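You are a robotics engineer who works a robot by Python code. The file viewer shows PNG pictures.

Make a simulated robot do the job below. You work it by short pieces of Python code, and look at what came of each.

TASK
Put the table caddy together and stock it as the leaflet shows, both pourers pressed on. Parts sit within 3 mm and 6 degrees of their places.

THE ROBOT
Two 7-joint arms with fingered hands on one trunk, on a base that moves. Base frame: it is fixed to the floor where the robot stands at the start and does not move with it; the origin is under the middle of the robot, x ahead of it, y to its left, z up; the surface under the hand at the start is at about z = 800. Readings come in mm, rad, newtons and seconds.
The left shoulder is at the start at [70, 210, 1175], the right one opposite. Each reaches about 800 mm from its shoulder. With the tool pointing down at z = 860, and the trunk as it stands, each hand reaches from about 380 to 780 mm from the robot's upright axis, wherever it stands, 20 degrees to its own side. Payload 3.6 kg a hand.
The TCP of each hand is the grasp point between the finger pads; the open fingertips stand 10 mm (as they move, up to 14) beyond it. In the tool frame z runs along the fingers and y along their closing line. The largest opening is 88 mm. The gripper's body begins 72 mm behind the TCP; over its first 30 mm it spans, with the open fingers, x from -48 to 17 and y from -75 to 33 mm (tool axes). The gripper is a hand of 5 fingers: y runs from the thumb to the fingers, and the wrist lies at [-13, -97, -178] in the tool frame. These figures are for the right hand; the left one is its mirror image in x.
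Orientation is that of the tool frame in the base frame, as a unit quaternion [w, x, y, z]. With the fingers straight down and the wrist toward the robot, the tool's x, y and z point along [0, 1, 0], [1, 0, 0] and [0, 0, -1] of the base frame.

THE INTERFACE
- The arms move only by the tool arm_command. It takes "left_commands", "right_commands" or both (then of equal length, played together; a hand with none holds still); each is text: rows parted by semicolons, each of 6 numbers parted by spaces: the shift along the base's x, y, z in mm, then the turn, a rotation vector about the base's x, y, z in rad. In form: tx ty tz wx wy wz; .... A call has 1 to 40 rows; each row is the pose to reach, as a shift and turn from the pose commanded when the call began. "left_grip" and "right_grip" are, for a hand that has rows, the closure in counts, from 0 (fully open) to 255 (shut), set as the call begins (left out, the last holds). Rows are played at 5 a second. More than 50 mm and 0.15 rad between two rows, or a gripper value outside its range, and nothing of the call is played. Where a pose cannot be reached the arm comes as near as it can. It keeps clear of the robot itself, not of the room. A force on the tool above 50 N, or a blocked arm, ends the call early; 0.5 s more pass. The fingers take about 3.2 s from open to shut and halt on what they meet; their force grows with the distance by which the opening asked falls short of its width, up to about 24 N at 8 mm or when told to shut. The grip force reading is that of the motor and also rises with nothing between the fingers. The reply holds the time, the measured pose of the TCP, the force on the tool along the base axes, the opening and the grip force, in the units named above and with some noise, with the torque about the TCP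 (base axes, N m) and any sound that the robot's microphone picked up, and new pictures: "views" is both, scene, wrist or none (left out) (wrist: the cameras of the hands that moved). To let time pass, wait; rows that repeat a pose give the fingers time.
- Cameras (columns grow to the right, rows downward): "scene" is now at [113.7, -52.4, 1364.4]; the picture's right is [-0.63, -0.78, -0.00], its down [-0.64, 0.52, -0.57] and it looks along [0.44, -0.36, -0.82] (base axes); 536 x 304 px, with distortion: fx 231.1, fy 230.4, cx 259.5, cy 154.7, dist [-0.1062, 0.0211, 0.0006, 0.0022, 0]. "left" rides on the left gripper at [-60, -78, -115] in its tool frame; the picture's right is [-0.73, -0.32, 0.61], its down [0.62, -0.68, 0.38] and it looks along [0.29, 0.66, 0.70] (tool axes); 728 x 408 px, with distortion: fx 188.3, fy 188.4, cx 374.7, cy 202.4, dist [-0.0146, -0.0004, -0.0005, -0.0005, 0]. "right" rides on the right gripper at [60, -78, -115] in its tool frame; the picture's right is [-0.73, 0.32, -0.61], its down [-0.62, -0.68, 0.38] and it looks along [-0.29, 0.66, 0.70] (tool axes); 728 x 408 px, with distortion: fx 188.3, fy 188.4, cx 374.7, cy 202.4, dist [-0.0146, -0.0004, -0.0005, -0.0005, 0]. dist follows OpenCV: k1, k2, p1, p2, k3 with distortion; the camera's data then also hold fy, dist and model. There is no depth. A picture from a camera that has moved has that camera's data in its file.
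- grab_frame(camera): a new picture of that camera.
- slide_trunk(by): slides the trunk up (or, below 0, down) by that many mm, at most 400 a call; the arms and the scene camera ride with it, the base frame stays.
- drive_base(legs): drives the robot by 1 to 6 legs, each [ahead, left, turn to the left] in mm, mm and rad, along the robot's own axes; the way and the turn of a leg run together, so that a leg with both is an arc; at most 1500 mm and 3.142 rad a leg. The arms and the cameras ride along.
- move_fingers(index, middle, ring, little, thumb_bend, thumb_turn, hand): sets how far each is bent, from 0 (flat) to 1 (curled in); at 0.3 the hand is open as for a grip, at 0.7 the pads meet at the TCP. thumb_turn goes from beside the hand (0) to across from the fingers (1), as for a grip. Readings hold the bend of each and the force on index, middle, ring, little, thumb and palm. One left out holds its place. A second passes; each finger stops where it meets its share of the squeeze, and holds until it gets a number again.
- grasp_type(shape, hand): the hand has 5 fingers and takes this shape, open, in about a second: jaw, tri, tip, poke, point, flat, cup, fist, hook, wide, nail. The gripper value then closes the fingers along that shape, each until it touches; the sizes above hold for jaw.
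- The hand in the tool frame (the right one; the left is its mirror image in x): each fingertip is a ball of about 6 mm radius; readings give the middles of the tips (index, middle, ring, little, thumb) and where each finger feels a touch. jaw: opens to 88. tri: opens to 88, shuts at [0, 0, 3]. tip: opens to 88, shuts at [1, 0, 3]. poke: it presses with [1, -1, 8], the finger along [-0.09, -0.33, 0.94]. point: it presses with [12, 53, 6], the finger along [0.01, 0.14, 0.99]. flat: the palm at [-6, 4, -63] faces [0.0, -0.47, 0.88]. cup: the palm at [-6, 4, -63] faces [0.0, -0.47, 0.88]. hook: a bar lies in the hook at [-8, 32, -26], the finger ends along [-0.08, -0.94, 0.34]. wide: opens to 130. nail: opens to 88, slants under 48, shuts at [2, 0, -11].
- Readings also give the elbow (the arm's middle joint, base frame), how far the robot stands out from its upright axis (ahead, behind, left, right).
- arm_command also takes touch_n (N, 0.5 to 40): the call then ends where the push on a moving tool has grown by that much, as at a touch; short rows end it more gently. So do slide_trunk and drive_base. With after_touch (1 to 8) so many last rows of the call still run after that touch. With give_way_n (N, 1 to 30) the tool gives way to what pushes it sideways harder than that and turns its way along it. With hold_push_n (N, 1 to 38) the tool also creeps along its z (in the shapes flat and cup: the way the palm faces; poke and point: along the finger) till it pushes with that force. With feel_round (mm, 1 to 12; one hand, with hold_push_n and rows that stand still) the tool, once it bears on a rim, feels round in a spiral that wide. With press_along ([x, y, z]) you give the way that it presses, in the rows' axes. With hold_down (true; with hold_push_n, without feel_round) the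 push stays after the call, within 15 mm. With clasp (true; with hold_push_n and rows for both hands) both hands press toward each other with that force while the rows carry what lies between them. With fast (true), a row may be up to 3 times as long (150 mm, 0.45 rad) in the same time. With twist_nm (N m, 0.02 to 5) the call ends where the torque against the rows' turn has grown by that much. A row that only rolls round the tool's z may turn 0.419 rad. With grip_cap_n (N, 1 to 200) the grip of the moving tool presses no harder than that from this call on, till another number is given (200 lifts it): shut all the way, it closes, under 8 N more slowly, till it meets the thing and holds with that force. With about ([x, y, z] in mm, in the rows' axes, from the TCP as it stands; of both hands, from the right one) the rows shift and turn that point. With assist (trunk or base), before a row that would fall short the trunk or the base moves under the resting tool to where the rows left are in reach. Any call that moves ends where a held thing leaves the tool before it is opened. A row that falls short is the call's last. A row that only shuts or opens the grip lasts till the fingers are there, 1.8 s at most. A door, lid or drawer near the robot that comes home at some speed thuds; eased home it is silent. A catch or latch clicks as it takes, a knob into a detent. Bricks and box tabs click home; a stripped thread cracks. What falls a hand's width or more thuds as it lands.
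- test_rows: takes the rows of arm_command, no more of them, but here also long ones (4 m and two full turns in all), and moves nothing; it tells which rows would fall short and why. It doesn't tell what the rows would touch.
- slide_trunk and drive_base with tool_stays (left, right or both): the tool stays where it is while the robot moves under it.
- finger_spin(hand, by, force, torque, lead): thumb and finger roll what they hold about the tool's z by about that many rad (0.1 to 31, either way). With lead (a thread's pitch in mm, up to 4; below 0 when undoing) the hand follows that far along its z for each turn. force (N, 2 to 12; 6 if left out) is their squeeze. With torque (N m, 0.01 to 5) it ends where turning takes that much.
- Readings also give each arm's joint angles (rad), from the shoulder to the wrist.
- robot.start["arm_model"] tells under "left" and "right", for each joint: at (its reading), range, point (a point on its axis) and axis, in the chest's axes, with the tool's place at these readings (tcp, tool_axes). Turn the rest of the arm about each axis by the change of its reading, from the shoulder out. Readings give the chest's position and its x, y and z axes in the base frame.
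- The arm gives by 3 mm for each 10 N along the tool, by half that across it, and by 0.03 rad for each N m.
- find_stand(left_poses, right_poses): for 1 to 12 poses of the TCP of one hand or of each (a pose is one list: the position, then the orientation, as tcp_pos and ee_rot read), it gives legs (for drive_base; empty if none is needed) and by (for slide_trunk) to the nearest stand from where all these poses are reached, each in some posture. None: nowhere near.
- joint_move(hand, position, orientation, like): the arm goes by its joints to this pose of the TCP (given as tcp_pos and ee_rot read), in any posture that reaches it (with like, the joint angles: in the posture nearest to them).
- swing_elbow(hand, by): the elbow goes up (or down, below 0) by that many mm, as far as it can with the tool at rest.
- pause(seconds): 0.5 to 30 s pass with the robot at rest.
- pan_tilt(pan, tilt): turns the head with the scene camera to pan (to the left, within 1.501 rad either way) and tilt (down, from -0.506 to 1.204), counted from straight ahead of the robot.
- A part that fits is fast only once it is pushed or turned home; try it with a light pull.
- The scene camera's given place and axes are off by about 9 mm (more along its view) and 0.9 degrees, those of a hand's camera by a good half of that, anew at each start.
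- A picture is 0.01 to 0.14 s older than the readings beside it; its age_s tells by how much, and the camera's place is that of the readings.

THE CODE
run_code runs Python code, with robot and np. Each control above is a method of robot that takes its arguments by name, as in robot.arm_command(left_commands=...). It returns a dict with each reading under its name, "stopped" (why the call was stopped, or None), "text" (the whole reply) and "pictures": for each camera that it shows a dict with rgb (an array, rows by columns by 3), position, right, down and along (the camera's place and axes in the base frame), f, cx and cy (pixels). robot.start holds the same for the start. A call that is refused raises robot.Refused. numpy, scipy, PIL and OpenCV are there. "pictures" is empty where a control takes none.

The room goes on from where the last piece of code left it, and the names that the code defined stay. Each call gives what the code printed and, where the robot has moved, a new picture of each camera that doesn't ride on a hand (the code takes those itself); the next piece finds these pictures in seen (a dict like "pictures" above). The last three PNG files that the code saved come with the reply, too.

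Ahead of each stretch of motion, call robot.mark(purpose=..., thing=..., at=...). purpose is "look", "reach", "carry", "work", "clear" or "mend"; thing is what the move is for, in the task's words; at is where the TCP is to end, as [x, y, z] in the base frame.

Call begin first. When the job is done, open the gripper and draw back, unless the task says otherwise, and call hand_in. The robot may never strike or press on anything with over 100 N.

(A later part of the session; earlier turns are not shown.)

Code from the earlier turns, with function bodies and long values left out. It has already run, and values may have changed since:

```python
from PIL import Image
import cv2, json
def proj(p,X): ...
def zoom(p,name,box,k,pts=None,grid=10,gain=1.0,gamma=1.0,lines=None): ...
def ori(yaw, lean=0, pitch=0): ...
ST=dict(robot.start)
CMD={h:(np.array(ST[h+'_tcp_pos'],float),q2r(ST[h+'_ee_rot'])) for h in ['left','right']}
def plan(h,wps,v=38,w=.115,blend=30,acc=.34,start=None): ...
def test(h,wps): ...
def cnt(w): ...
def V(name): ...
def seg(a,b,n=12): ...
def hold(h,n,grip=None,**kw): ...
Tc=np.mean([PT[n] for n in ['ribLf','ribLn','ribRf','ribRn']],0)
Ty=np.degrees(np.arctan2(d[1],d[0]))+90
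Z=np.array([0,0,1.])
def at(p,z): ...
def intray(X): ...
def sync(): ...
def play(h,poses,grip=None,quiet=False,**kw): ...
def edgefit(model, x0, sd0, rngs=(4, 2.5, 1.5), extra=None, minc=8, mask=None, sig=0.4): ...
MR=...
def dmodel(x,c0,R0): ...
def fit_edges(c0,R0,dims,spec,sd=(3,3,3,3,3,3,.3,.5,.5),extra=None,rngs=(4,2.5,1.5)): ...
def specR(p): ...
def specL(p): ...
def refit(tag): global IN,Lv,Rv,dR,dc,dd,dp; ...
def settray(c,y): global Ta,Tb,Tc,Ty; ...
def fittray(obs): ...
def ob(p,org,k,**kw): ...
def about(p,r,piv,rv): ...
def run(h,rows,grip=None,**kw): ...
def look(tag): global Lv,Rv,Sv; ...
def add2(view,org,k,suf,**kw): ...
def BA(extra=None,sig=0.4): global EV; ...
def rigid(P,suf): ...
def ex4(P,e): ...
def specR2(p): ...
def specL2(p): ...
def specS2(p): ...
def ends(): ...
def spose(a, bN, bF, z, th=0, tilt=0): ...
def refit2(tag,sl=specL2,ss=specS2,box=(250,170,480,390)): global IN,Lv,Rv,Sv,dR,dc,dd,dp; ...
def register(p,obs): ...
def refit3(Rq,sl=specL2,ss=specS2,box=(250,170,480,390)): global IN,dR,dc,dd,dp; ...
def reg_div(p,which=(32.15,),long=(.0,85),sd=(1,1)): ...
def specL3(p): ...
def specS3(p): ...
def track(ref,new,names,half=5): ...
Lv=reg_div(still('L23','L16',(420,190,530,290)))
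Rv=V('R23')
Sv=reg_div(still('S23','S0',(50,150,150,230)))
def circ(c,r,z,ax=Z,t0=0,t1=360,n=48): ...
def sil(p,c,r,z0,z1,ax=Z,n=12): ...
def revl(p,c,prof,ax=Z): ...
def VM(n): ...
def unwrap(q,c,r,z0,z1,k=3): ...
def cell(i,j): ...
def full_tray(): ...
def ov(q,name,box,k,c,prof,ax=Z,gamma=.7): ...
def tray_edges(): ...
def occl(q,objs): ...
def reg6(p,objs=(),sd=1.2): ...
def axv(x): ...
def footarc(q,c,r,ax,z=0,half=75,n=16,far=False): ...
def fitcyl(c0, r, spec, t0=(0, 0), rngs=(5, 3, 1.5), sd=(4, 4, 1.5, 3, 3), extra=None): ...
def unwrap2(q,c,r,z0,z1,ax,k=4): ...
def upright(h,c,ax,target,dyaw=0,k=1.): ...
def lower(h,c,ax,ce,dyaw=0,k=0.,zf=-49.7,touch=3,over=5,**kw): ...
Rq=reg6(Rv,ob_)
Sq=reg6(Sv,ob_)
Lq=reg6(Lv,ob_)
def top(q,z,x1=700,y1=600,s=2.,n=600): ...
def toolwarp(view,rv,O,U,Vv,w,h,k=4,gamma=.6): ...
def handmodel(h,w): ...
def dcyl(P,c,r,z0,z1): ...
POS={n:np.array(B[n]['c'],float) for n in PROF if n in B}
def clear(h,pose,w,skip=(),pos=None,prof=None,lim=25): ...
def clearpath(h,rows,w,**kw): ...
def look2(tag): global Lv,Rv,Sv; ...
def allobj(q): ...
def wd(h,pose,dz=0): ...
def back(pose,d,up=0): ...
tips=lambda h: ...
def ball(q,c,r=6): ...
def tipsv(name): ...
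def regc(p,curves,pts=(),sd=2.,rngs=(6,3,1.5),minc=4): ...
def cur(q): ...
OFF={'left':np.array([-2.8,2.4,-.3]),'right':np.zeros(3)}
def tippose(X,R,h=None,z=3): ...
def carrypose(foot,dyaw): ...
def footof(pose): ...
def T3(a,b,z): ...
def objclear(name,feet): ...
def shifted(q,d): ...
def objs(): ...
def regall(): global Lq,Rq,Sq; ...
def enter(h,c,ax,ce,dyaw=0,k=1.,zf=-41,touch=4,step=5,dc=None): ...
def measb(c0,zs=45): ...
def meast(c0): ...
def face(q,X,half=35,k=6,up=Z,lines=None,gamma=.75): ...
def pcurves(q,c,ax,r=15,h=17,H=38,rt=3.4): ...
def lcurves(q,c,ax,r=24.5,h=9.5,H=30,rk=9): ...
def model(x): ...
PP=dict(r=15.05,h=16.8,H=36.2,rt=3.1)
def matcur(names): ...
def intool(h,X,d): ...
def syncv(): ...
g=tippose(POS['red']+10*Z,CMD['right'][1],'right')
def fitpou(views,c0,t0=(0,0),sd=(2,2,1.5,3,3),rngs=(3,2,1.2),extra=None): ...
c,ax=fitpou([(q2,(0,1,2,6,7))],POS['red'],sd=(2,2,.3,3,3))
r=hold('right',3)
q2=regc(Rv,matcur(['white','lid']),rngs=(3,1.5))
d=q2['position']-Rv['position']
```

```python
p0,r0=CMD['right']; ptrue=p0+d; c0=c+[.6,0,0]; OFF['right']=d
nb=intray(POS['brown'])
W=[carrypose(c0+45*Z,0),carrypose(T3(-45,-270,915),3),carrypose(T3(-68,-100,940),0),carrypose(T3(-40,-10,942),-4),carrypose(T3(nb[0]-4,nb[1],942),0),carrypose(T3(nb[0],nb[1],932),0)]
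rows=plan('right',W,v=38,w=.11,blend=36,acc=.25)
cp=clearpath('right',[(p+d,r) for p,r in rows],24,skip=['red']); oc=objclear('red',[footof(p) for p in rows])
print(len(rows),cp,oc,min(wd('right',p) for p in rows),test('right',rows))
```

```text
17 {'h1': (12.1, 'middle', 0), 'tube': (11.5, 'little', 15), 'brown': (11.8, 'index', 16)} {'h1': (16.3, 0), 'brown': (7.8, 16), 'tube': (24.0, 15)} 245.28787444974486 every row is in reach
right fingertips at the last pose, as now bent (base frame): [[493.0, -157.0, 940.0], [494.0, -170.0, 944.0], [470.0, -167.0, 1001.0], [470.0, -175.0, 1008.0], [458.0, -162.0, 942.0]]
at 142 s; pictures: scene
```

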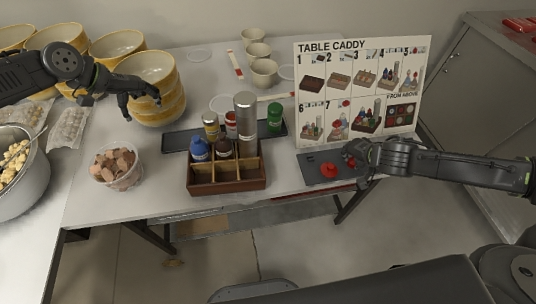

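```python
robot.mark(purpose='carry',thing='red pourer',at=list(map(float,carrypose(T3(nb[0],nb[1],924),0)[0])))
run('right',rows)
look2('48'); syncv(); POS['red']=footof(CMD['right'])
def handmask(q,h,w=30):
    P,Rr,N=handmodel(h,w); X=CMD[h][0]+OFF[h]+CMD[h][1].apply(P); el=np.array(ST[h+'_elbow']); wr=CMD[h][0]+CMD[h][1].apply([13 if h=='left' else -13,-97,-178])
    X=np.vstack([X,seg(wr,el,30)]); Rr=np.r_[Rr,np.ones(30)*50]
    m=np.zeros(q['rgb'].shape[:2],np.uint8)
    for x,r_ in zip(X[::2],Rr[::2]):
        if np.linalg.norm(x-q['position'])<r_+40: continue
        uv=proj(q,ball(q,x,r_+3)); uv=uv[uv[:,0]>-5000]
        if len(uv)>3: cv2.fillConvexPoly(m,cv2.convexHull(np.round(uv).astype(np.int32)),1)
    return m.astype(bool)
def regall():
    global Lq,Rq,Sq
    Lv['mask']=handmask(Lv,'right',ST['right_grip_width'])|handmask(Lv,'left',ST['left_grip_width']); Sv['mask']=handmask(Sv,'right',ST['right_grip_width'])|handmask(Sv,'left',ST['left_grip_width']); Rv['mask']=MR|handmask(Rv,'left',ST['left_grip_width'])
    Lq=reg6(shifted(Lv,OFF['left']),objs()); Lq=reg6(Lq,objs(),sd=.6); Rq=reg6(shifted(Rv,OFF['right']),objs()); Rq=reg6(Rq,objs(),sd=.6); Sq=reg6(Sv,objs())
    print('left off',Lq['position']-Lv['position'],'right off',Rq['position']-Rv['position'])
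regall()
NT=POS['brown']+118*Z
def views3(X,lines,f,half=32,k=7):
    a=np.hstack([face(q,X,half,k,gamma=.6) for q in (Rq,Lq,Sq)]); b=np.hstack([face(q,X,half,k,lines=lines(q),gamma=.6) for q in (Rq,Lq,Sq)])
    Image.fromarray(np.vstack([a,b])).save(f)
views3(NT+10*Z,lambda q:pcurves(q,POS['red'],Z,**PP)+revl(q,POS['brown'],[(11,103,118)]),'a.png')
zoom(Rq,'r.png',(150,60,520,380),3,gamma=.7,lines=allobj(Rq))
```

```text
right t 146.5 pos [ 478.35 -161.52  945.94] ypl [-2.08 16.24  0.19] F [0.9, -0.5, -0.3] None T [-0.02, -0.03, 0.01] w 22.9 ff [3.7, 5.7, 0.0, 0.0, 9.7, 0.1] elbow [255.9, -343.9, 1262.1] stopped None
reg [-0.34  1.14 -0.58] px [-1.04 -0.67] n 58
reg [-0.01  0.14 -0.06] px [-0.13 -0.12] n 61
reg [ 0.13 -0.75 -0.4 ] px [-0.5  -0.28] n 49
reg [ 0.02 -0.05 -0.12] px [0.   0.01] n 48
reg [ 0.1  -0.23  0.11] px [-0.09  0.13] n 42
left off [-1.23  2.27 -1.81] right off [ 0.61  0.23 -1.68]
at 147 s; pictures: scene, a.png, r.png
```

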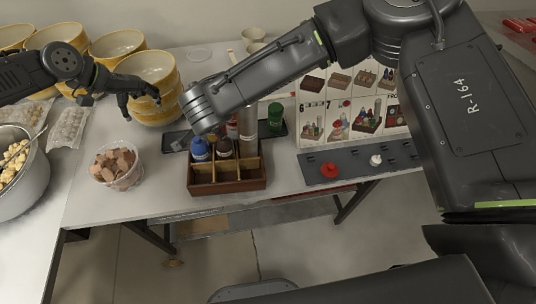

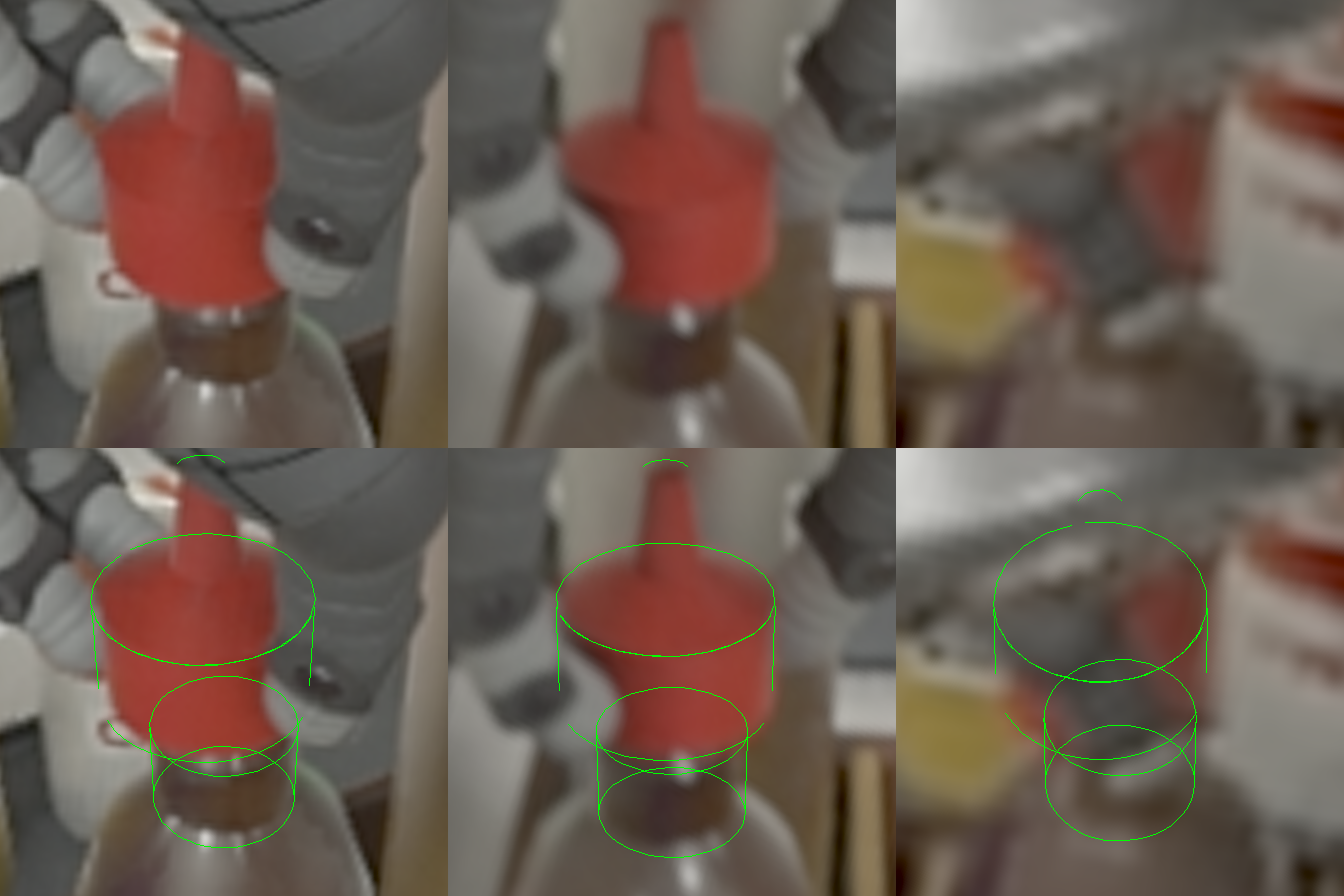

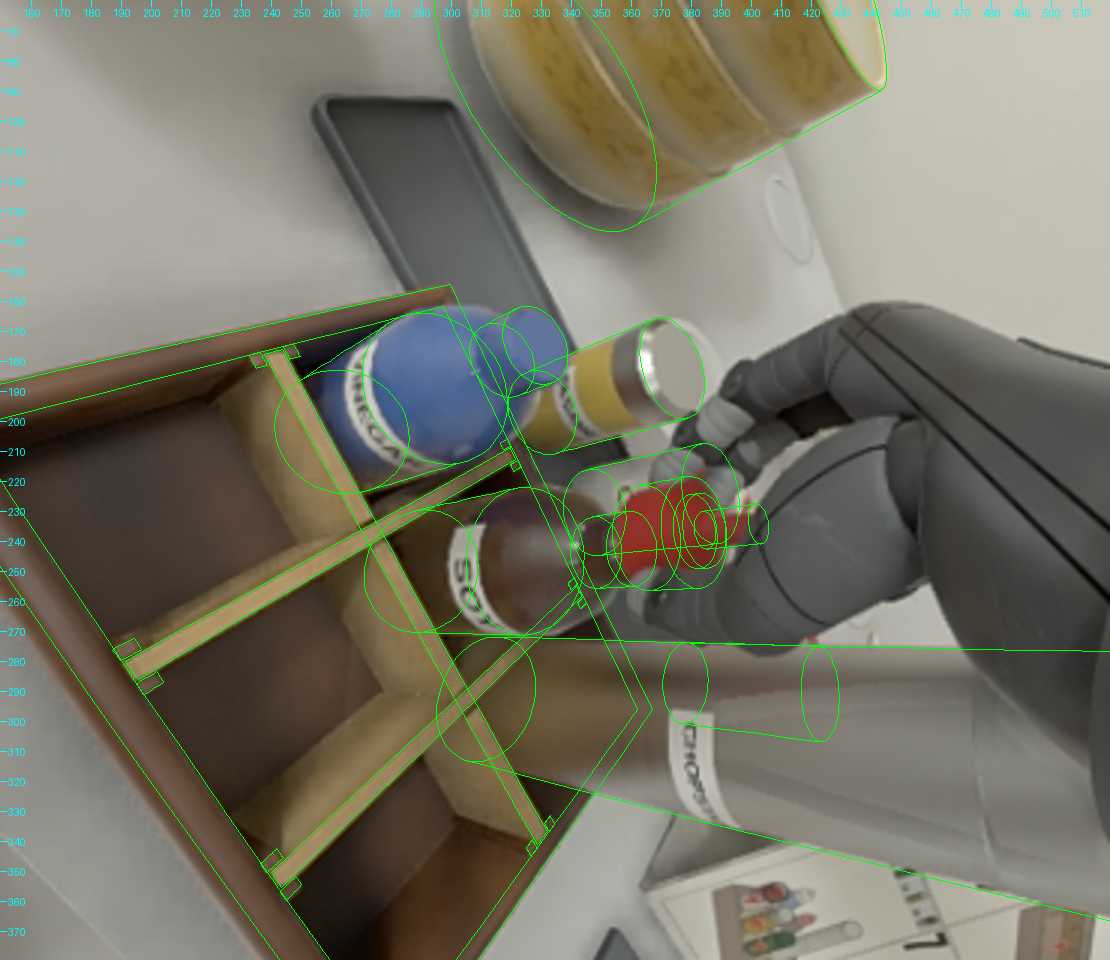

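```python
def nomask(q): return {k:v for k,v in q.items() if k!='mask'}
def fitneck(c0,views,z0=105,z1=111):
    def model(x): return [(q,l) for q in views for l in sil(q,at(x,c0[2]),x[2],z0,z1,Z,8)]
    x,s,res=edgefit(model,np.r_[c0[:2],10],np.array([2,2,.5]),rngs=(2.5,1.5),minc=3); print('neck',intray(at(x,c0[2])),x[2],s,res); return at(x,c0[2])
Rn,Ln=nomask(Rq),nomask(Lq)
cn=fitneck(POS['brown'],[Rn,Ln])
fitcyl(POS['brown'],25,[(Ln,'sil',66,78),(Rn,'sil',55,78),(nomask(Sq),'sil',55,78)],rngs=(2,1.5),sd=(3,3,.2,.05,.05))
def pcur2(q,c,ax):
    cv=pcurves(q,c,ax,**PP); cv[0]=footarc(q,c,PP['r'],ax,0,35); cv[1]=footarc(q,c,PP['r'],ax,PP['h'],35); cv[2]=footarc(q,c,PP['r'],ax,PP['h'],80,far=True)
    return cv+[seg(a[0],b[-1],6) for a,b in zip(sil(q,c,4.75,25,26,ax),sil(q,c,3.8,32,33,ax))]
def fitpou(views,c0,t0=(0,0),sd=(2,2,1.5,1.5,1.5),rngs=(3,2,1.2)):
    def model(x):
        o=[]
        for q,idx in views: cv=pcur2(q,x[:3],axv(x[3:5])); o+=[(q,cv[i]) for i in idx]
        return o
    x,s,res=edgefit(model,np.r_[c0,t0],np.array(sd),rngs=rngs,minc=4)
    print('pourer',intray(x[:3]),'tilt',x[3:],'sd',s,res); return x[:3],axv(x[3:5])
c,ax=fitpou([(Rn,(0,3,4,6,7)),(Ln,(0,1,2,5,6,7))],POS['red'])
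views3(NT+10*Z,lambda q:pcur2(q,c,ax)+revl(q,cn,[(10,104,118)]),'a.png')
```

```text
neck [ 33.8    0.28 -49.7 ] 10.033853623825564 [0.18 0.32 0.15] [(8, 0.26), (8, -0.2), (8, -0.08), (8, 0.14)]
foot [ 33.72  -0.11 -49.7 ] tilt [0. 0.] sd [0.22 0.28 0.2  0.05 0.05] [(12, 0.57), (11, -0.2), (12, 0.15), (12, -0.25), (12, 0.59), (12, -0.35)]
pourer [34.54  1.62 74.92] tilt [-0.39  0.42] sd [0.28 0.33 0.17 0.71 0.65] [(16, 0.17), (6, -0.12), (1, 0.24), (6, 0.1), (6, -0.03), (16, 0.09), (9, -0.03), (13, 0.11), (16, 0.19), (6, -0.29), (6, 0.09)]
at 147 s; pictures: a.png
```

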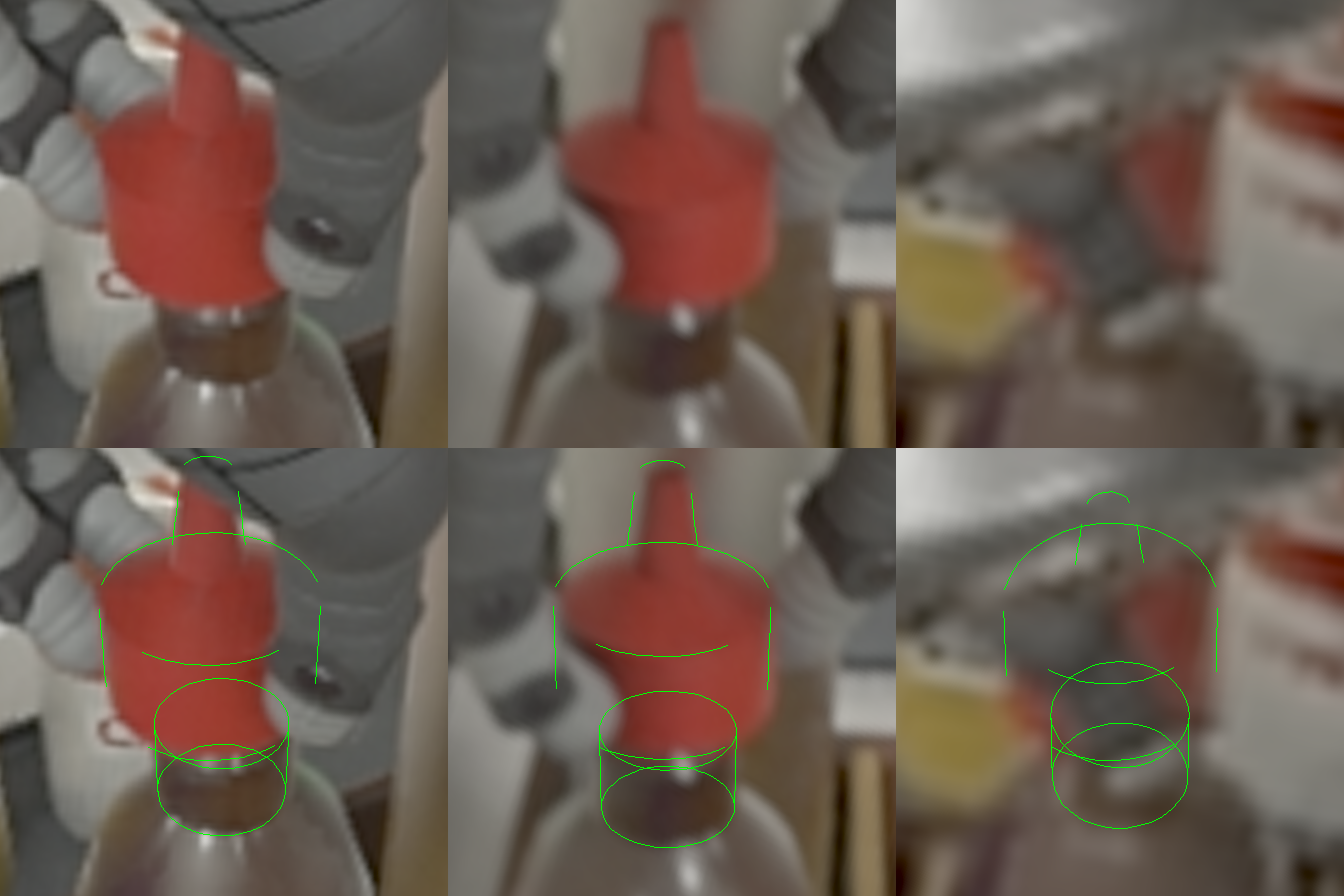

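```python
syncv(); p0,r0=CMD['right']; sh=-.7*Ta-2.0*Tb; pz0=74.9; pH0=p0.copy()
robot.mark(purpose='work',thing='red pourer',at=list(map(float,p0+sh-21*Z)))
rows=[(p0+sh*.6-1.5*Z,r0),(p0+sh-3*Z,r0)]+[(p0+sh-z*Z,r0) for z in np.arange(4.5,24,1.5)]
r=run('right',rows,touch_n=3); print('went',CMD['right'][0]-p0)
POS['brown']=T3(33.8,0,Tc[2]-49.7)
look2('49'); syncv(); POS['red']=T3(34.1,2,Tc[2]+pz0)+CMD['right'][0]-p0; regall(); Rn,Ln=nomask(Rq),nomask(Lq)
c,ax=fitpou([(Rn,(0,3,6,7)),(Ln,(0,1,2,5,6,7))],POS['red'])
views3(NT,lambda q:pcur2(q,c,ax)+revl(q,POS['brown'],[(25,60,78),(10,104,118)]),'a.png',half=36,k=6.5)
```

```text
right t 149.9 pos [ 476.55 -163.27  928.52] ypl [-2.13 16.28  0.13] F [1.5, -0.3, -0.9] None T [0.02, -0.01, 0.02] w 22.4 ff [6.4, 7.1, 0.0, 0.1, 12.7, 0.0] elbow [258.6, -344.8, 1254.1] stopped stopped in row 14 (right hand): the force on the tool changed by as much as was asked; the commanded pose now lies on the row's line, as far along as the tool got
   >> heard: snap
   >> stopped in row 14 (right hand): the force on the tool changed by as much as was asked; the commanded pose now lies on the row's line, as far along as the tool got
went [ -1.81  -1.75 -17.42]
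reg [-0.32  1.16 -0.57] px [-1.02 -0.68] n 59
reg [ 0.02  0.14 -0.07] px [-0.09 -0.15] n 62
reg [-0.22 -1.23 -0.41] px [-0.66 -0.96] n 46
reg [ 0.   -0.14 -0.17] px [-0.03 -0.08] n 47
reg [ 0.1  -0.21  0.11] px [-0.08  0.13] n 40
left off [-1.17  2.3  -1.81] right off [ 0.24 -0.34 -1.74]
pourer [33.59 -1.56 57.47] tilt [-1.03  0.47] sd [0.29 0.35 0.2  0.75 0.7 ] [(16, 0.24), (6, 0.04), (6, -0.23), (6, 0.28), (16, 0.09), (7, -0.07), (12, 0.13), (16, 0.21), (6, -0.17), (6, -0.04)]
at 150 s; pictures: scene, a.png
```

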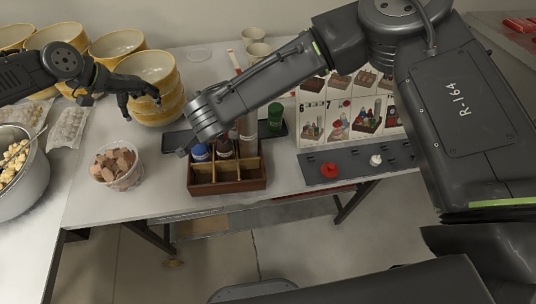

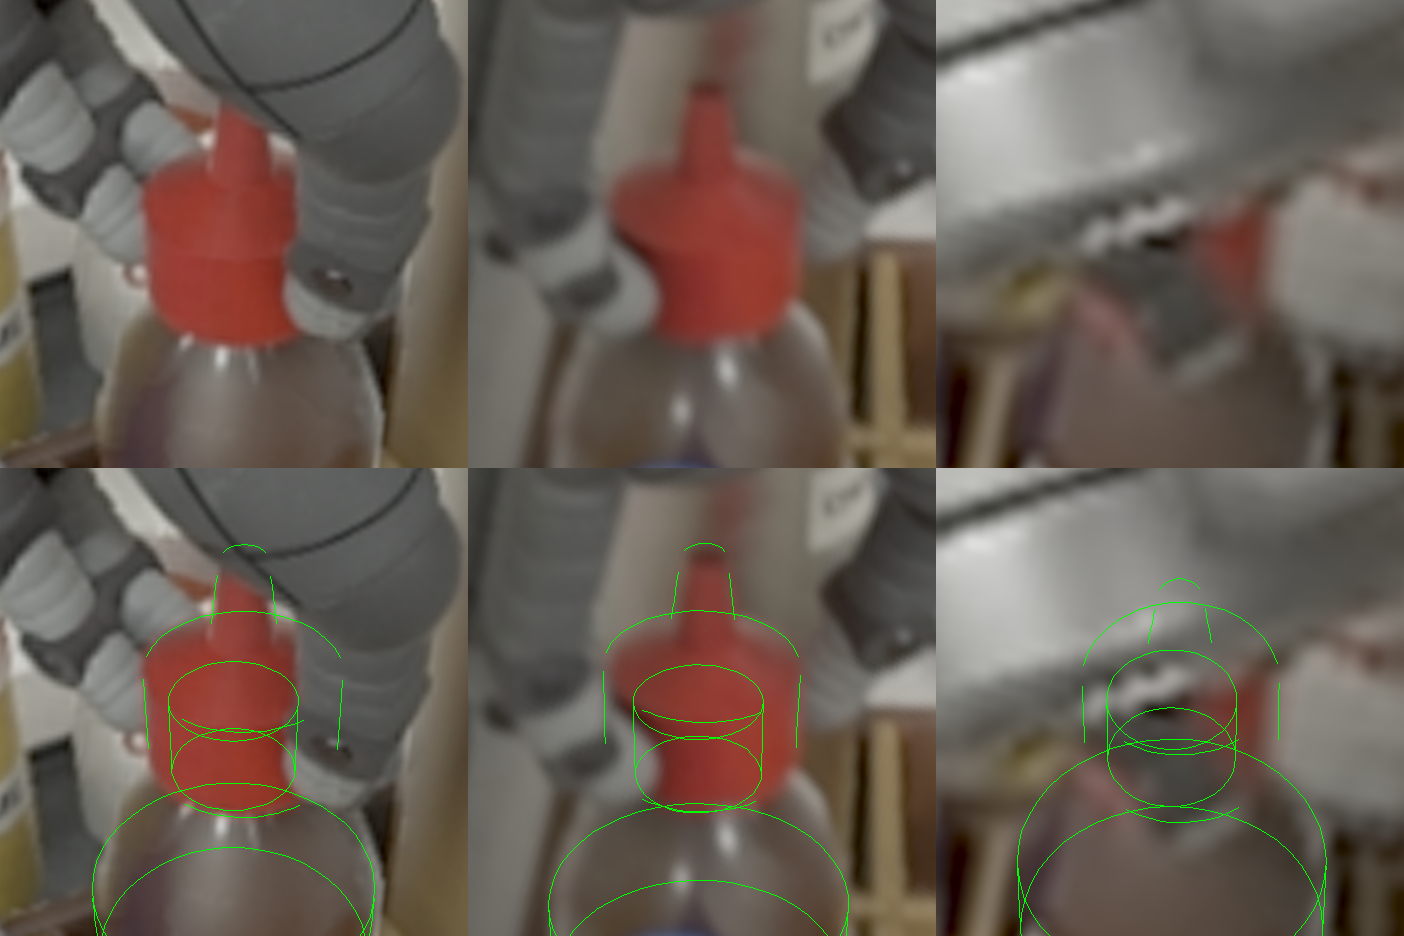

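```python
syncv(); p0,r0=CMD['right']; sh=.3*Ta+1.0*Tb; cprev=c.copy()
rows=[(p0+sh-z*Z,r0) for z in np.arange(.7,8,.7)]
r=run('right',rows,touch_n=12); print('went',CMD['right'][0]-p0)
look2('50'); syncv(); POS['red']=cprev+sh; regall(); Rn,Ln=nomask(Rq),nomask(Lq)
c,ax=fitpou([(Rn,(0,3,6,7)),(Ln,(0,1,2,5,6,7))],POS['red'])
views3(NT,lambda q:pcur2(q,c,ax)+revl(q,POS['brown'],[(25,60,78),(10,104,118)]),'a.png',half=36,k=6.5)
```

```text
right t 152.9 pos [ 478.01 -162.84  926.8 ] ypl [-2.19 16.31  0.31] F [-0.1, -0.2, 3.1] None T [-0.03, 0.01, -0.02] w 22.9 ff [6.5, 8.1, 0.1, 0.1, 14.2, 0.1] elbow [259.0, -344.8, 1251.9] stopped stopped in row 11 (right hand): the force on the tool changed by as much as was asked; the commanded pose now lies on the row's line, as far along as the tool got
   >> stopped in row 11 (right hand): the force on the tool changed by as much as was asked; the commanded pose now lies on the row's line, as far along as the tool got
went [ 1.46  0.43 -1.72]
reg [-0.28  1.13 -0.57] px [-0.99 -0.69] n 57
reg [ 0.03  0.14 -0.07] px [-0.09 -0.15] n 61
reg [-0.13 -0.95 -0.28] px [-0.57 -0.7 ] n 46
reg [ 0.03 -0.05 -0.1 ] px [-0.01 -0.01] n 46
reg [ 0.09 -0.19  0.1 ] px [-0.08  0.12] n 39
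left off [-1.13  2.27 -1.8 ] right off [ 0.36  0.02 -1.53]
pourer [34.71 -0.81 57.34] tilt [-1.01  0.79] sd [0.29 0.35 0.2  0.77 0.69] [(16, 0.19), (6, 0.07), (6, -0.06), (6, 0.07), (16, 0.08), (9, -0.07), (12, 0.09), (12, 0.22), (6, -0.17), (6, 0.02)]
at 153 s; pictures: scene, a.png
```

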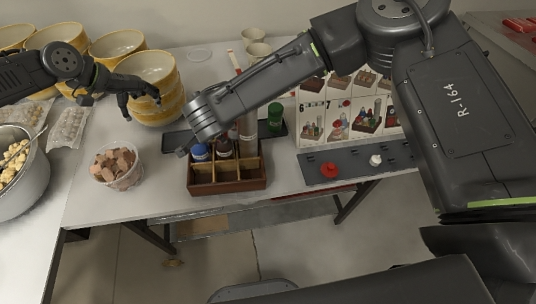

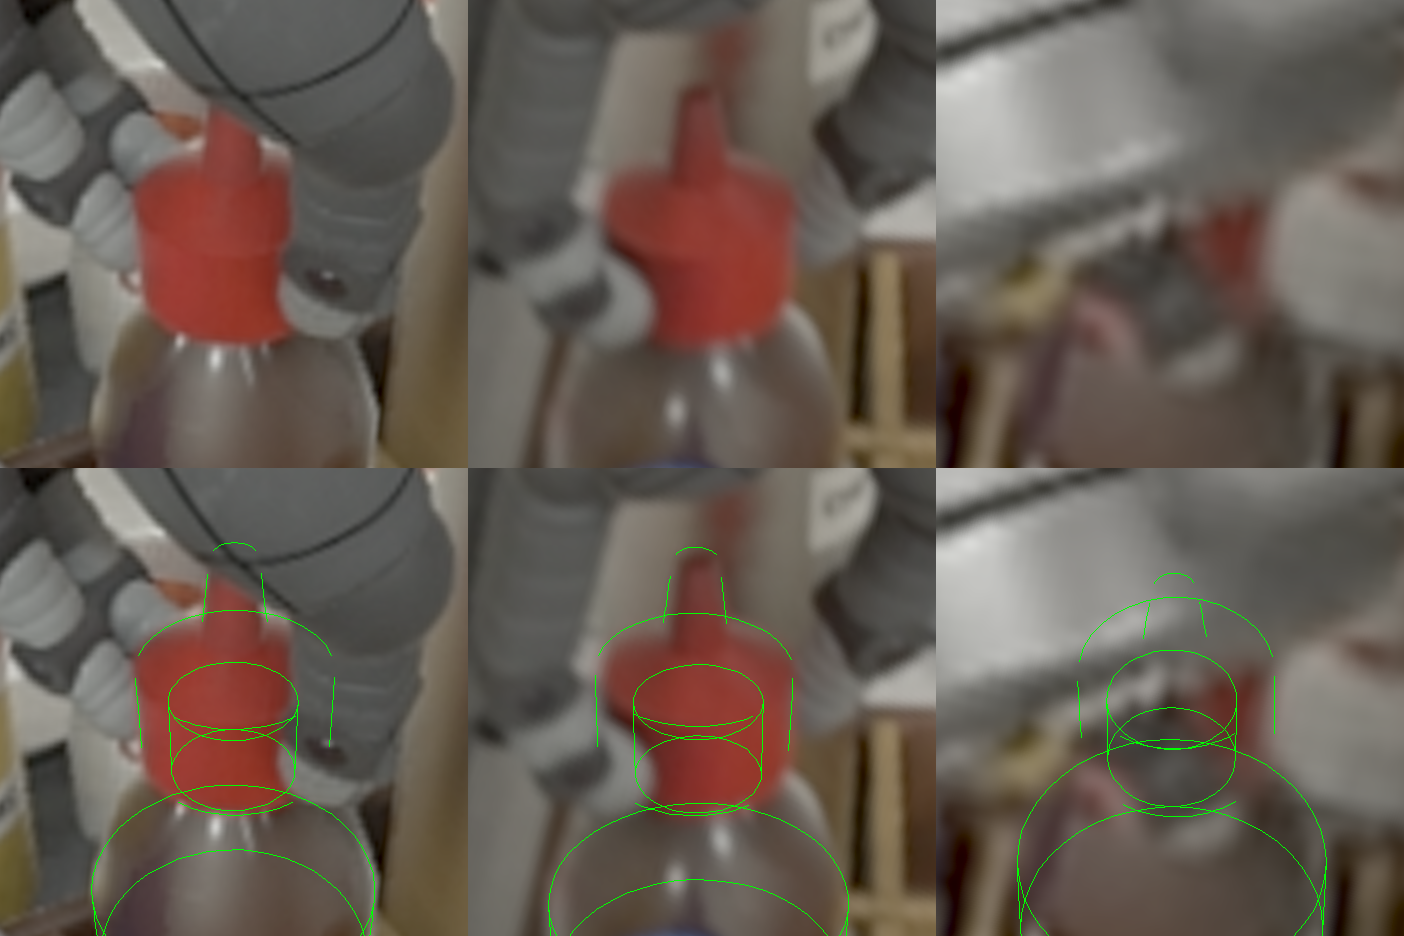

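```python
syncv(); p0,r0=CMD['right']
rows=[(p0+z*Z,r0) for z in (1.2,2.4,3.6,3.6,3.6,3.6)]
r=run('right',rows); print('went',CMD['right'][0]-p0)
look2('51'); syncv(); POS['red']=c+2*Z; regall(); Rn,Ln=nomask(Rq),nomask(Lq)
c,ax=fitpou([(Rn,(0,3,6,7)),(Ln,(0,1,2,5,6,7))],POS['red'])
cb,ab=fitcyl(POS['brown']+2*Z,25,[(Ln,'sil',66,78),(Rn,'sil',50,78),(nomask(Sq),'sil',55,78)],rngs=(2,1.5),sd=(3,3,.2,.05,.05))
views3(NT-25*Z,lambda q:pcur2(q,c,ax)+revl(q,cb,[(25,60,78)]),'a.png',half=58,k=4)
Image.fromarray(np.vstack([unwrap2(q,POS['brown'],25,45,85,Z,k=6) for q in (shifted(V('R50'),np.array([.36,.02,-1.53])),Rq)])).save('u.png')
```

```text
right t 154.3 pos [ 477.41 -163.26  927.97] ypl [-2.05 16.26  0.05] F [0.6, 0.0, -1.3] [-0.07, 0.18, -1.12] T [0.02, -0.01, -0.02] w 21.8 ff [4.6, 5.2, 0.0, 0.1, 9.9, 0.0] elbow [259.3, -345.0, 1252.2] stopped None
went [-0.6  -0.42  1.18]
reg [-0.34  1.14 -0.57] px [-1.05 -0.66] n 59
reg [ 0.01  0.14 -0.06] px [-0.12 -0.13] n 62
reg [-0.33 -0.72 -0.19] px [-0.28 -0.78] n 48
reg [-0.   -0.02 -0.06] px [ 0.02 -0.02] n 45
reg [ 0.12 -0.18  0.11] px [-0.06  0.13] n 40
left off [-1.21  2.27 -1.81] right off [ 0.12  0.28 -1.4 ]
pourer [33.74 -0.55 57.49] tilt [-0.9   1.09] sd [0.28 0.34 0.19 0.74 0.67] [(16, 0.12), (6, -0.05), (6, -0.05), (6, 0.14), (16, 0.09), (8, 0.01), (14, 0.12), (16, 0.21), (6, -0.2), (6, -0.01)]
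foot [ 33.8   -0.31 -47.7 ] tilt [0. 0.] sd [0.22 0.29 0.2  0.05 0.05] [(12, -0.14), (12, 0.36), (12, 0.07), (12, -0.55), (12, 0.67), (12, -0.27)]
at 154 s; pictures: scene, a.png, u.png
```

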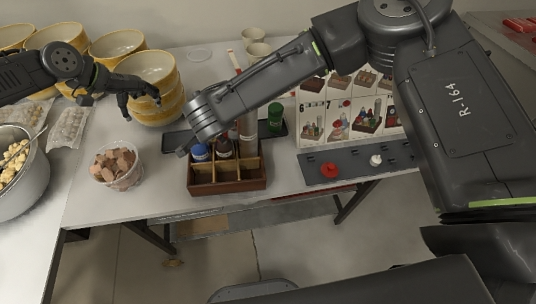

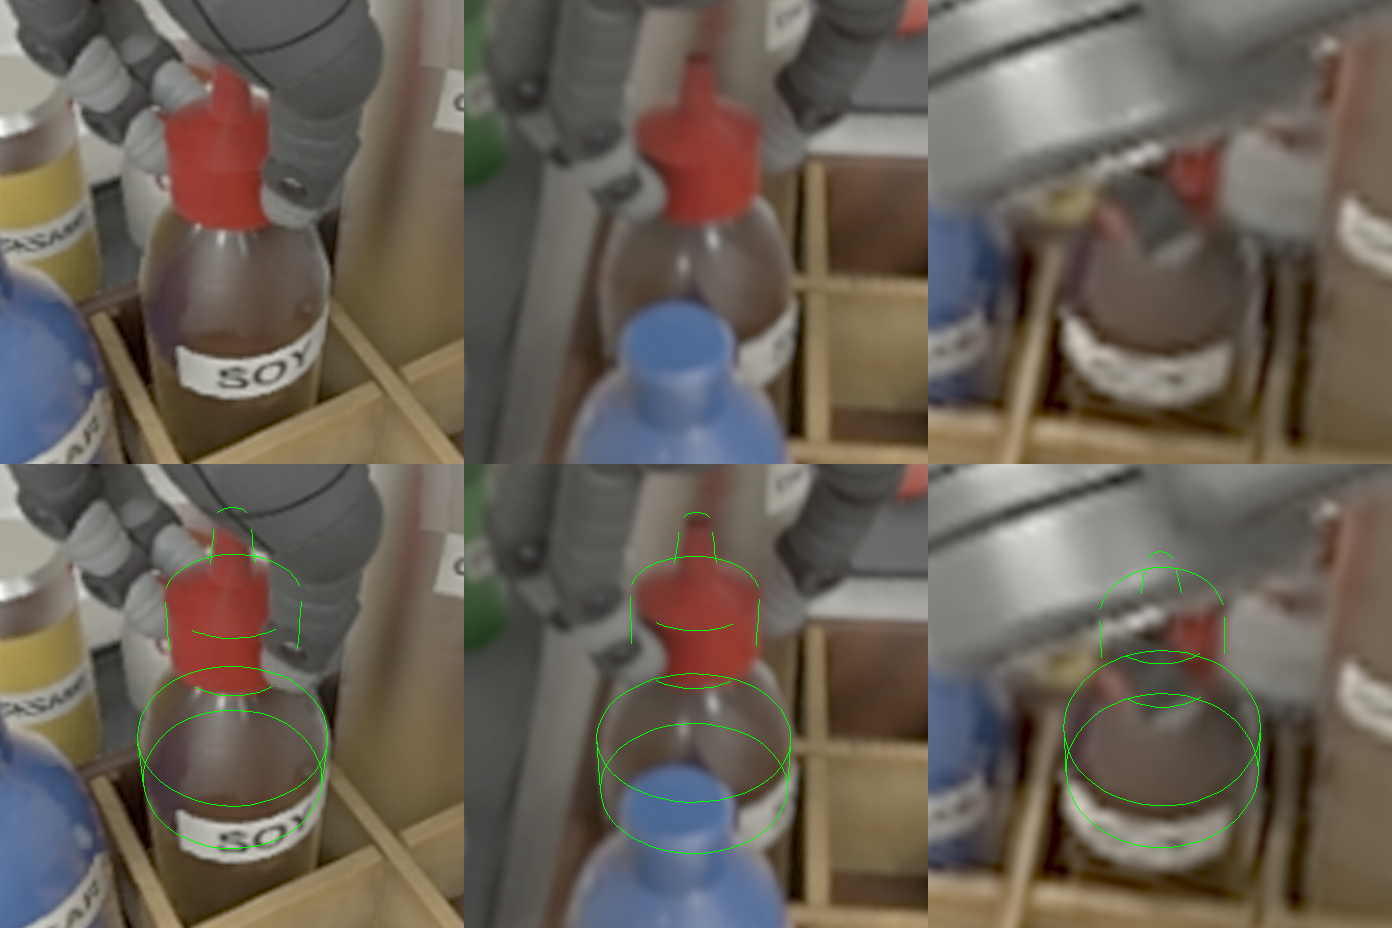

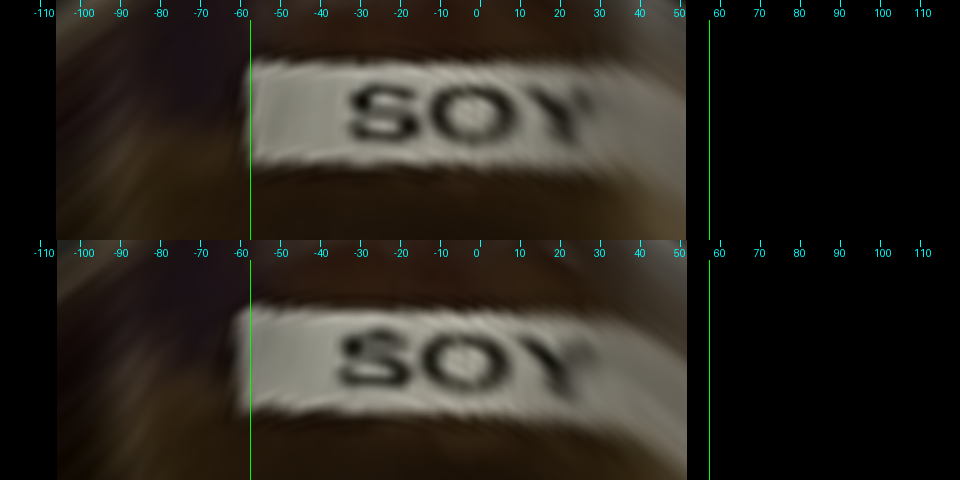

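```python
syncv(); p0,r0=CMD['right']; sh=-1.2*Ta+.3*Tb
rows=[(p0+z*Z+s*sh,r0) for z,s in ((1.3,0),(2.6,.5),(2.8,1),(2.8,1),(2.8,1))]
r=run('right',rows); print('went',CMD['right'][0]-p0)
look2('52'); syncv(); POS['red']=c+2*Z+sh; regall(); Rn,Ln=nomask(Rq),nomask(Lq)
c,ax=fitpou([(Rn,(0,3,6,7)),(Ln,(0,1,2,5,6,7))],POS['red'])
cb,ab=fitcyl(POS['brown']+2*Z+sh,25,[(Ln,'sil',66,78),(Rn,'sil',50,78),(nomask(Sq),'sil',55,78)],rngs=(2,1.5),sd=(3,3,.2,.05,.05))
views3(NT-25*Z,lambda q:pcur2(q,c,ax)+revl(q,cb,[(25,40,78)]),'a.png',half=58,k=4)
Image.fromarray(np.vstack([unwrap2(q,at(cb,POS['brown'][2]),25,45,85,Z,k=6) for q in (Rq,Lq,Sq)])).save('u.png')
```

```text
right t 155.4 pos [ 476.25 -161.55  929.74] ypl [-2.06 16.28  0.23] F [0.4, 0.2, -1.8] [0.29, -0.03, -2.71] T [-0.02, -0.02, 0.0] w 21.4 ff [5.5, 7.2, 0.1, 0.0, 13.0, 0.1] elbow [258.7, -347.1, 1252.9] stopped None
went [-1.16  1.71  1.76]
reg [-0.29  1.07 -0.58] px [-0.94 -0.68] n 59
reg [ 0.03  0.14 -0.06] px [-0.07 -0.15] n 63
reg [ 0.11 -1.48  0.46] px [-1.61 -0.77] n 47
reg [-0.02 -0.23 -0.02] px [-0.2  -0.19] n 47
reg [ 0.11 -0.18  0.11] px [-0.06  0.13] n 40
left off [-1.13  2.21 -1.81] right off [ 0.55 -0.68 -0.71]
pourer [33.36 -0.75 59.9 ] tilt [-0.44  0.92] sd [0.29 0.34 0.19 0.74 0.66] [(16, 0.13), (6, -0.07), (6, -0.01), (6, 0.23), (16, 0.11), (10, 0.1), (13, 0.14), (16, 0.19), (6, -0.19), (6, -0.02)]
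foot [ 33.34  -1.04 -47.7 ] tilt [0. 0.] sd [0.19 0.27 0.2  0.05 0.05] [(12, -0.06), (12, 0.34), (11, 0.01), (12, -0.56), (12, 0.54), (12, -0.04)]
at 156 s; pictures: scene, a.png, u.png
```

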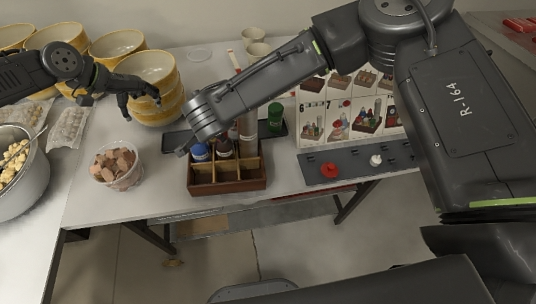

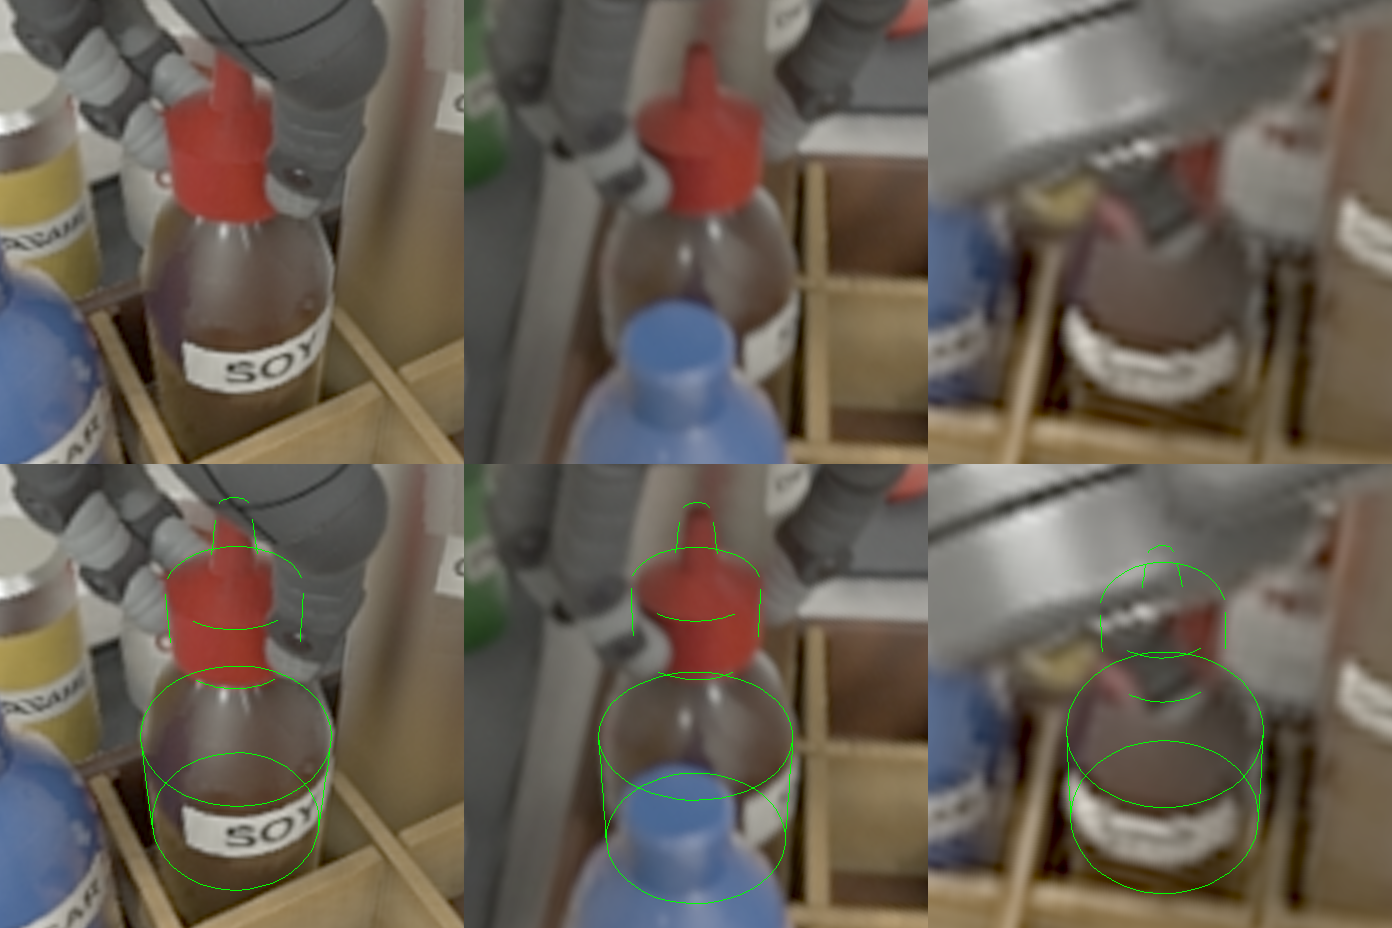

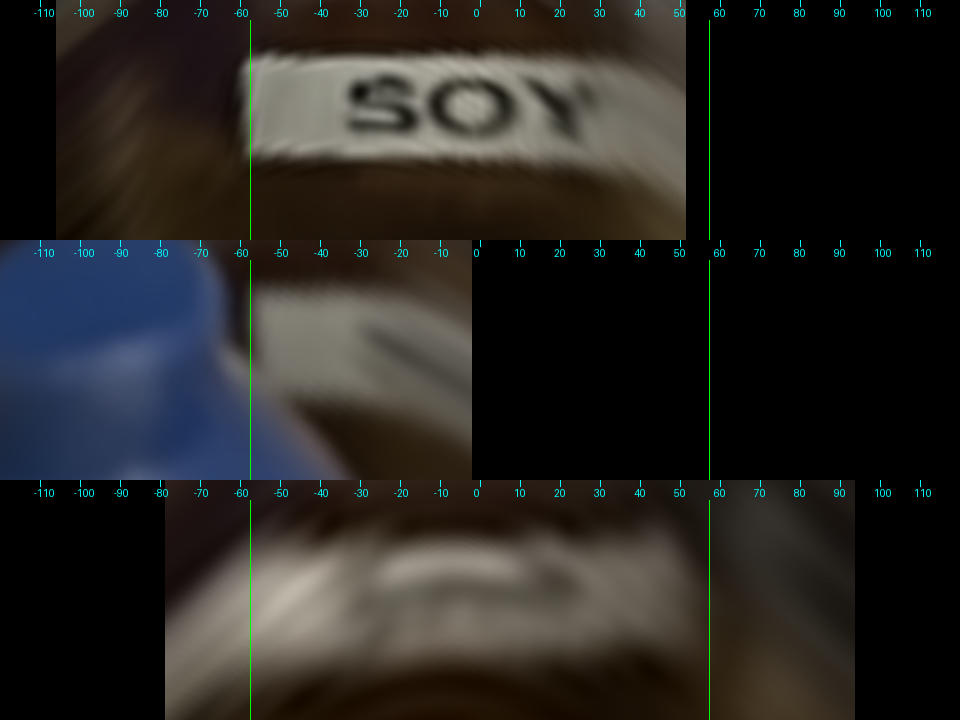

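```python
syncv(); p0,r0=CMD['right']; sh=-1.1*Ta+1.0*Tb
rows=[(p0-z*Z+s*sh,r0) for z,s in ((.3,.7),(.9,1),(1.7,1),(2.5,1),(3.4,1),(3.4,1),(3.4,1))]
r=run('right',rows); print('went',CMD['right'][0]-p0)
POS['brown']=cell(1,0)-49.7*Z
look2('53'); syncv(); POS['red']=c-2.4*Z+sh; regall(); Rn,Ln=nomask(Rq),nomask(Lq)
c,ax=fitpou([(Rn,(0,3,6,7)),(Ln,(0,1,2,5,6,7))],POS['red'])
cb,ab=fitcyl(POS['brown'],25,[(Ln,'sil',66,78),(Rn,'sil',50,78),(nomask(Sq),'sil',55,78)],rngs=(2,1.5),sd=(3,3,.2,.05,.05))
POS['brown']=cb; POS['red']=cb+107.1*Z
for ry in (10,20,30,40):
  for lean in (0,5,10):
    R_=ori(Ty+ry,lean)
    print(ry,lean,clear('right',tippose(POS['blue']+(107+10)*Z,R_),42,skip=['blue']),clear('right',tippose(POS['white']+10*Z,R_),44,skip=['white']))
```

```text
right t 157.4 pos [ 475.18 -161.64  927.46] ypl [-2.03 16.24  0.22] F [-0.6, -0.5, -0.4] [0.0, -0.3, -1.3] T [-0.01, 0.01, 0.01] w 22.2 ff [3.8, 6.0, 0.0, 0.1, 10.3, 0.1] elbow [259.7, -345.5, 1251.4] stopped None
went [-1.07 -0.1  -2.27]
reg [-0.33  1.11 -0.6 ] px [-1.01 -0.69] n 55
reg [ 0.02  0.13 -0.06] px [-0.09 -0.13] n 59
reg [ 0.09 -0.82  0.21] px [-0.88 -0.4 ] n 47
reg [ 0.02 -0.02 -0.02] px [-0.03 -0.  ] n 47
reg [ 0.12 -0.19  0.11] px [-0.06  0.13] n 37
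left off [-1.19  2.24 -1.83] right off [ 0.56  0.18 -0.96]
pourer [32.13 -0.68 57.29] tilt [-0.78  0.75] sd [0.28 0.34 0.19 0.73 0.65] [(16, 0.12), (6, -0.01), (6, -0.12), (6, 0.25), (16, 0.08), (10, -0.01), (13, 0.07), (16, 0.2), (6, -0.28), (6, -0.02)]
foot [ 31.68  -0.36 -49.7 ] tilt [0. 0.] sd [0.22 0.29 0.2  0.05 0.05] [(12, 0.08), (12, 0.1), (12, 0.11), (12, -0.54), (12, 0.25), (12, -0.24)]
10 0 {} {'h1': (16.4, 'index')}
10 5 {} {'h1': (15.3, 'index')}
10 10 {} {'h1': (14.0, 'index')}
20 0 {} {'h1': (12.2, 'index')}
20 5 {} {'h1': (11.0, 'index')}
20 10 {} {'h1': (9.9, 'index')}
30 0 {} {'h1': (9.4, 'index'), 'h3': (23.0, 'thumb')}
30 5 {} {'h1': (8.5, 'index'), 'h3': (23.7, 'thumb')}
30 10 {} {'h1': (7.6, 'index'), 'h3': (24.2, 'thumb')}
40 0 {} {'h1': (8.6, 'index'), 'h3': (17.5, 'thumb')}
40 5 {} {'h1': (8.1, 'index'), 'h3': (18.3, 'thumb')}
40 10 {} {'h1': (7.6, 'index'), 'h3': (19.0, 'thumb')}
at 157 s; pictures: scene
```

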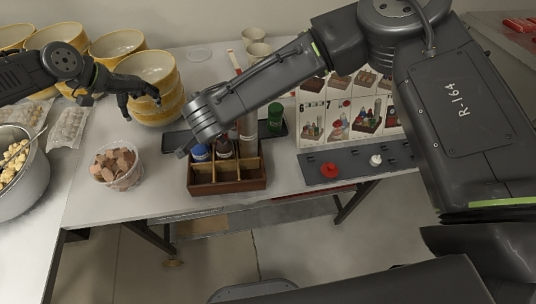

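```python
OFF['right']=np.array([.3,.4,-1.2])
RW=ori(Ty+20,4); gW=tippose(POS['white']+9.8*Z,RW,'right')
syncv(); p0,r0=CMD['right']
W=[(p0+46*Z+3*Tb,r0),(T3(-40,0,978),ori(Ty+22,15)),(T3(-72,-90,955),ori(Ty+26,11)),(T3(-35,-270,905),ori(Ty+26,6)),back(gW,0,68),back(gW,0,42)]
rows=plan('right',W,v=42,w=.11,blend=30,acc=.3)
print(len(rows),clearpath('right',rows,42),min(wd('right',p) for p in rows),test('right',rows+[gW]))
```

```text
17 {'brown': (14.1, 'index', 0), 'tube': (13.0, 'little', 0), 'red': (7.4, 'thumb', 0), 'white': (21.2, 'index', 16)} 253.7078255284797 every row is in reach
right fingertips at the last pose, as now bent (base frame): [[266.0, -532.0, 817.0], [267.0, -547.0, 818.0], [247.0, -555.0, 876.0], [244.0, -565.0, 881.0], [232.0, -538.0, 817.0]]
at 157 s; pictures: scene
```

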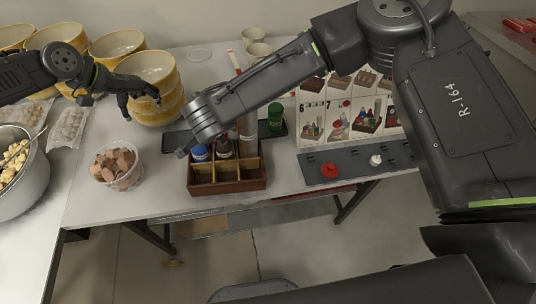

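```python
robot.mark(purpose='clear',thing='red pourer',at=list(map(float,W[0][0])))
hold('right',1,grip=cnt(42),quiet=True)
robot.mark(purpose='reach',thing='white pourer',at=list(map(float,gW[0])))
run('right',plan('right',W,v=42,w=.11,blend=30,acc=.3))
look2('54'); syncv()
q2=regc(Rv,matcur(['white','lid']),rngs=(3,1.5)); d=q2['position']-Rv['position']; OFF['right']=d
zoom(q2,'r.png',(200,100,520,380),3.5,gamma=.7,lines=[proj(q2,l) for l in matcur(['white','lid'])(q2)])
```

```text
right t 163.8 pos [ 251.83 -539.12  862.83] ypl [-3.26  4.26 -0.15] F [1.0, -0.2, 0.6] None T [0.0, 0.02, 0.0] w 41.7 ff [0.0, 0.0, 0.0, 0.1, 0.1, 0.1] elbow [-113.8, -510.0, 1160.5] stopped None
cam really at + [-0.31  0.62 -1.21] sd [0.36 0.4  0.31] [(16, 0.07), (16, 0.13), (20, -0.13), (6, 0.04), (6, -0.02), (0, None), (23, -0.14), (16, 0.12), (16, -0.12)]
at 164 s; pictures: scene, r.png
```

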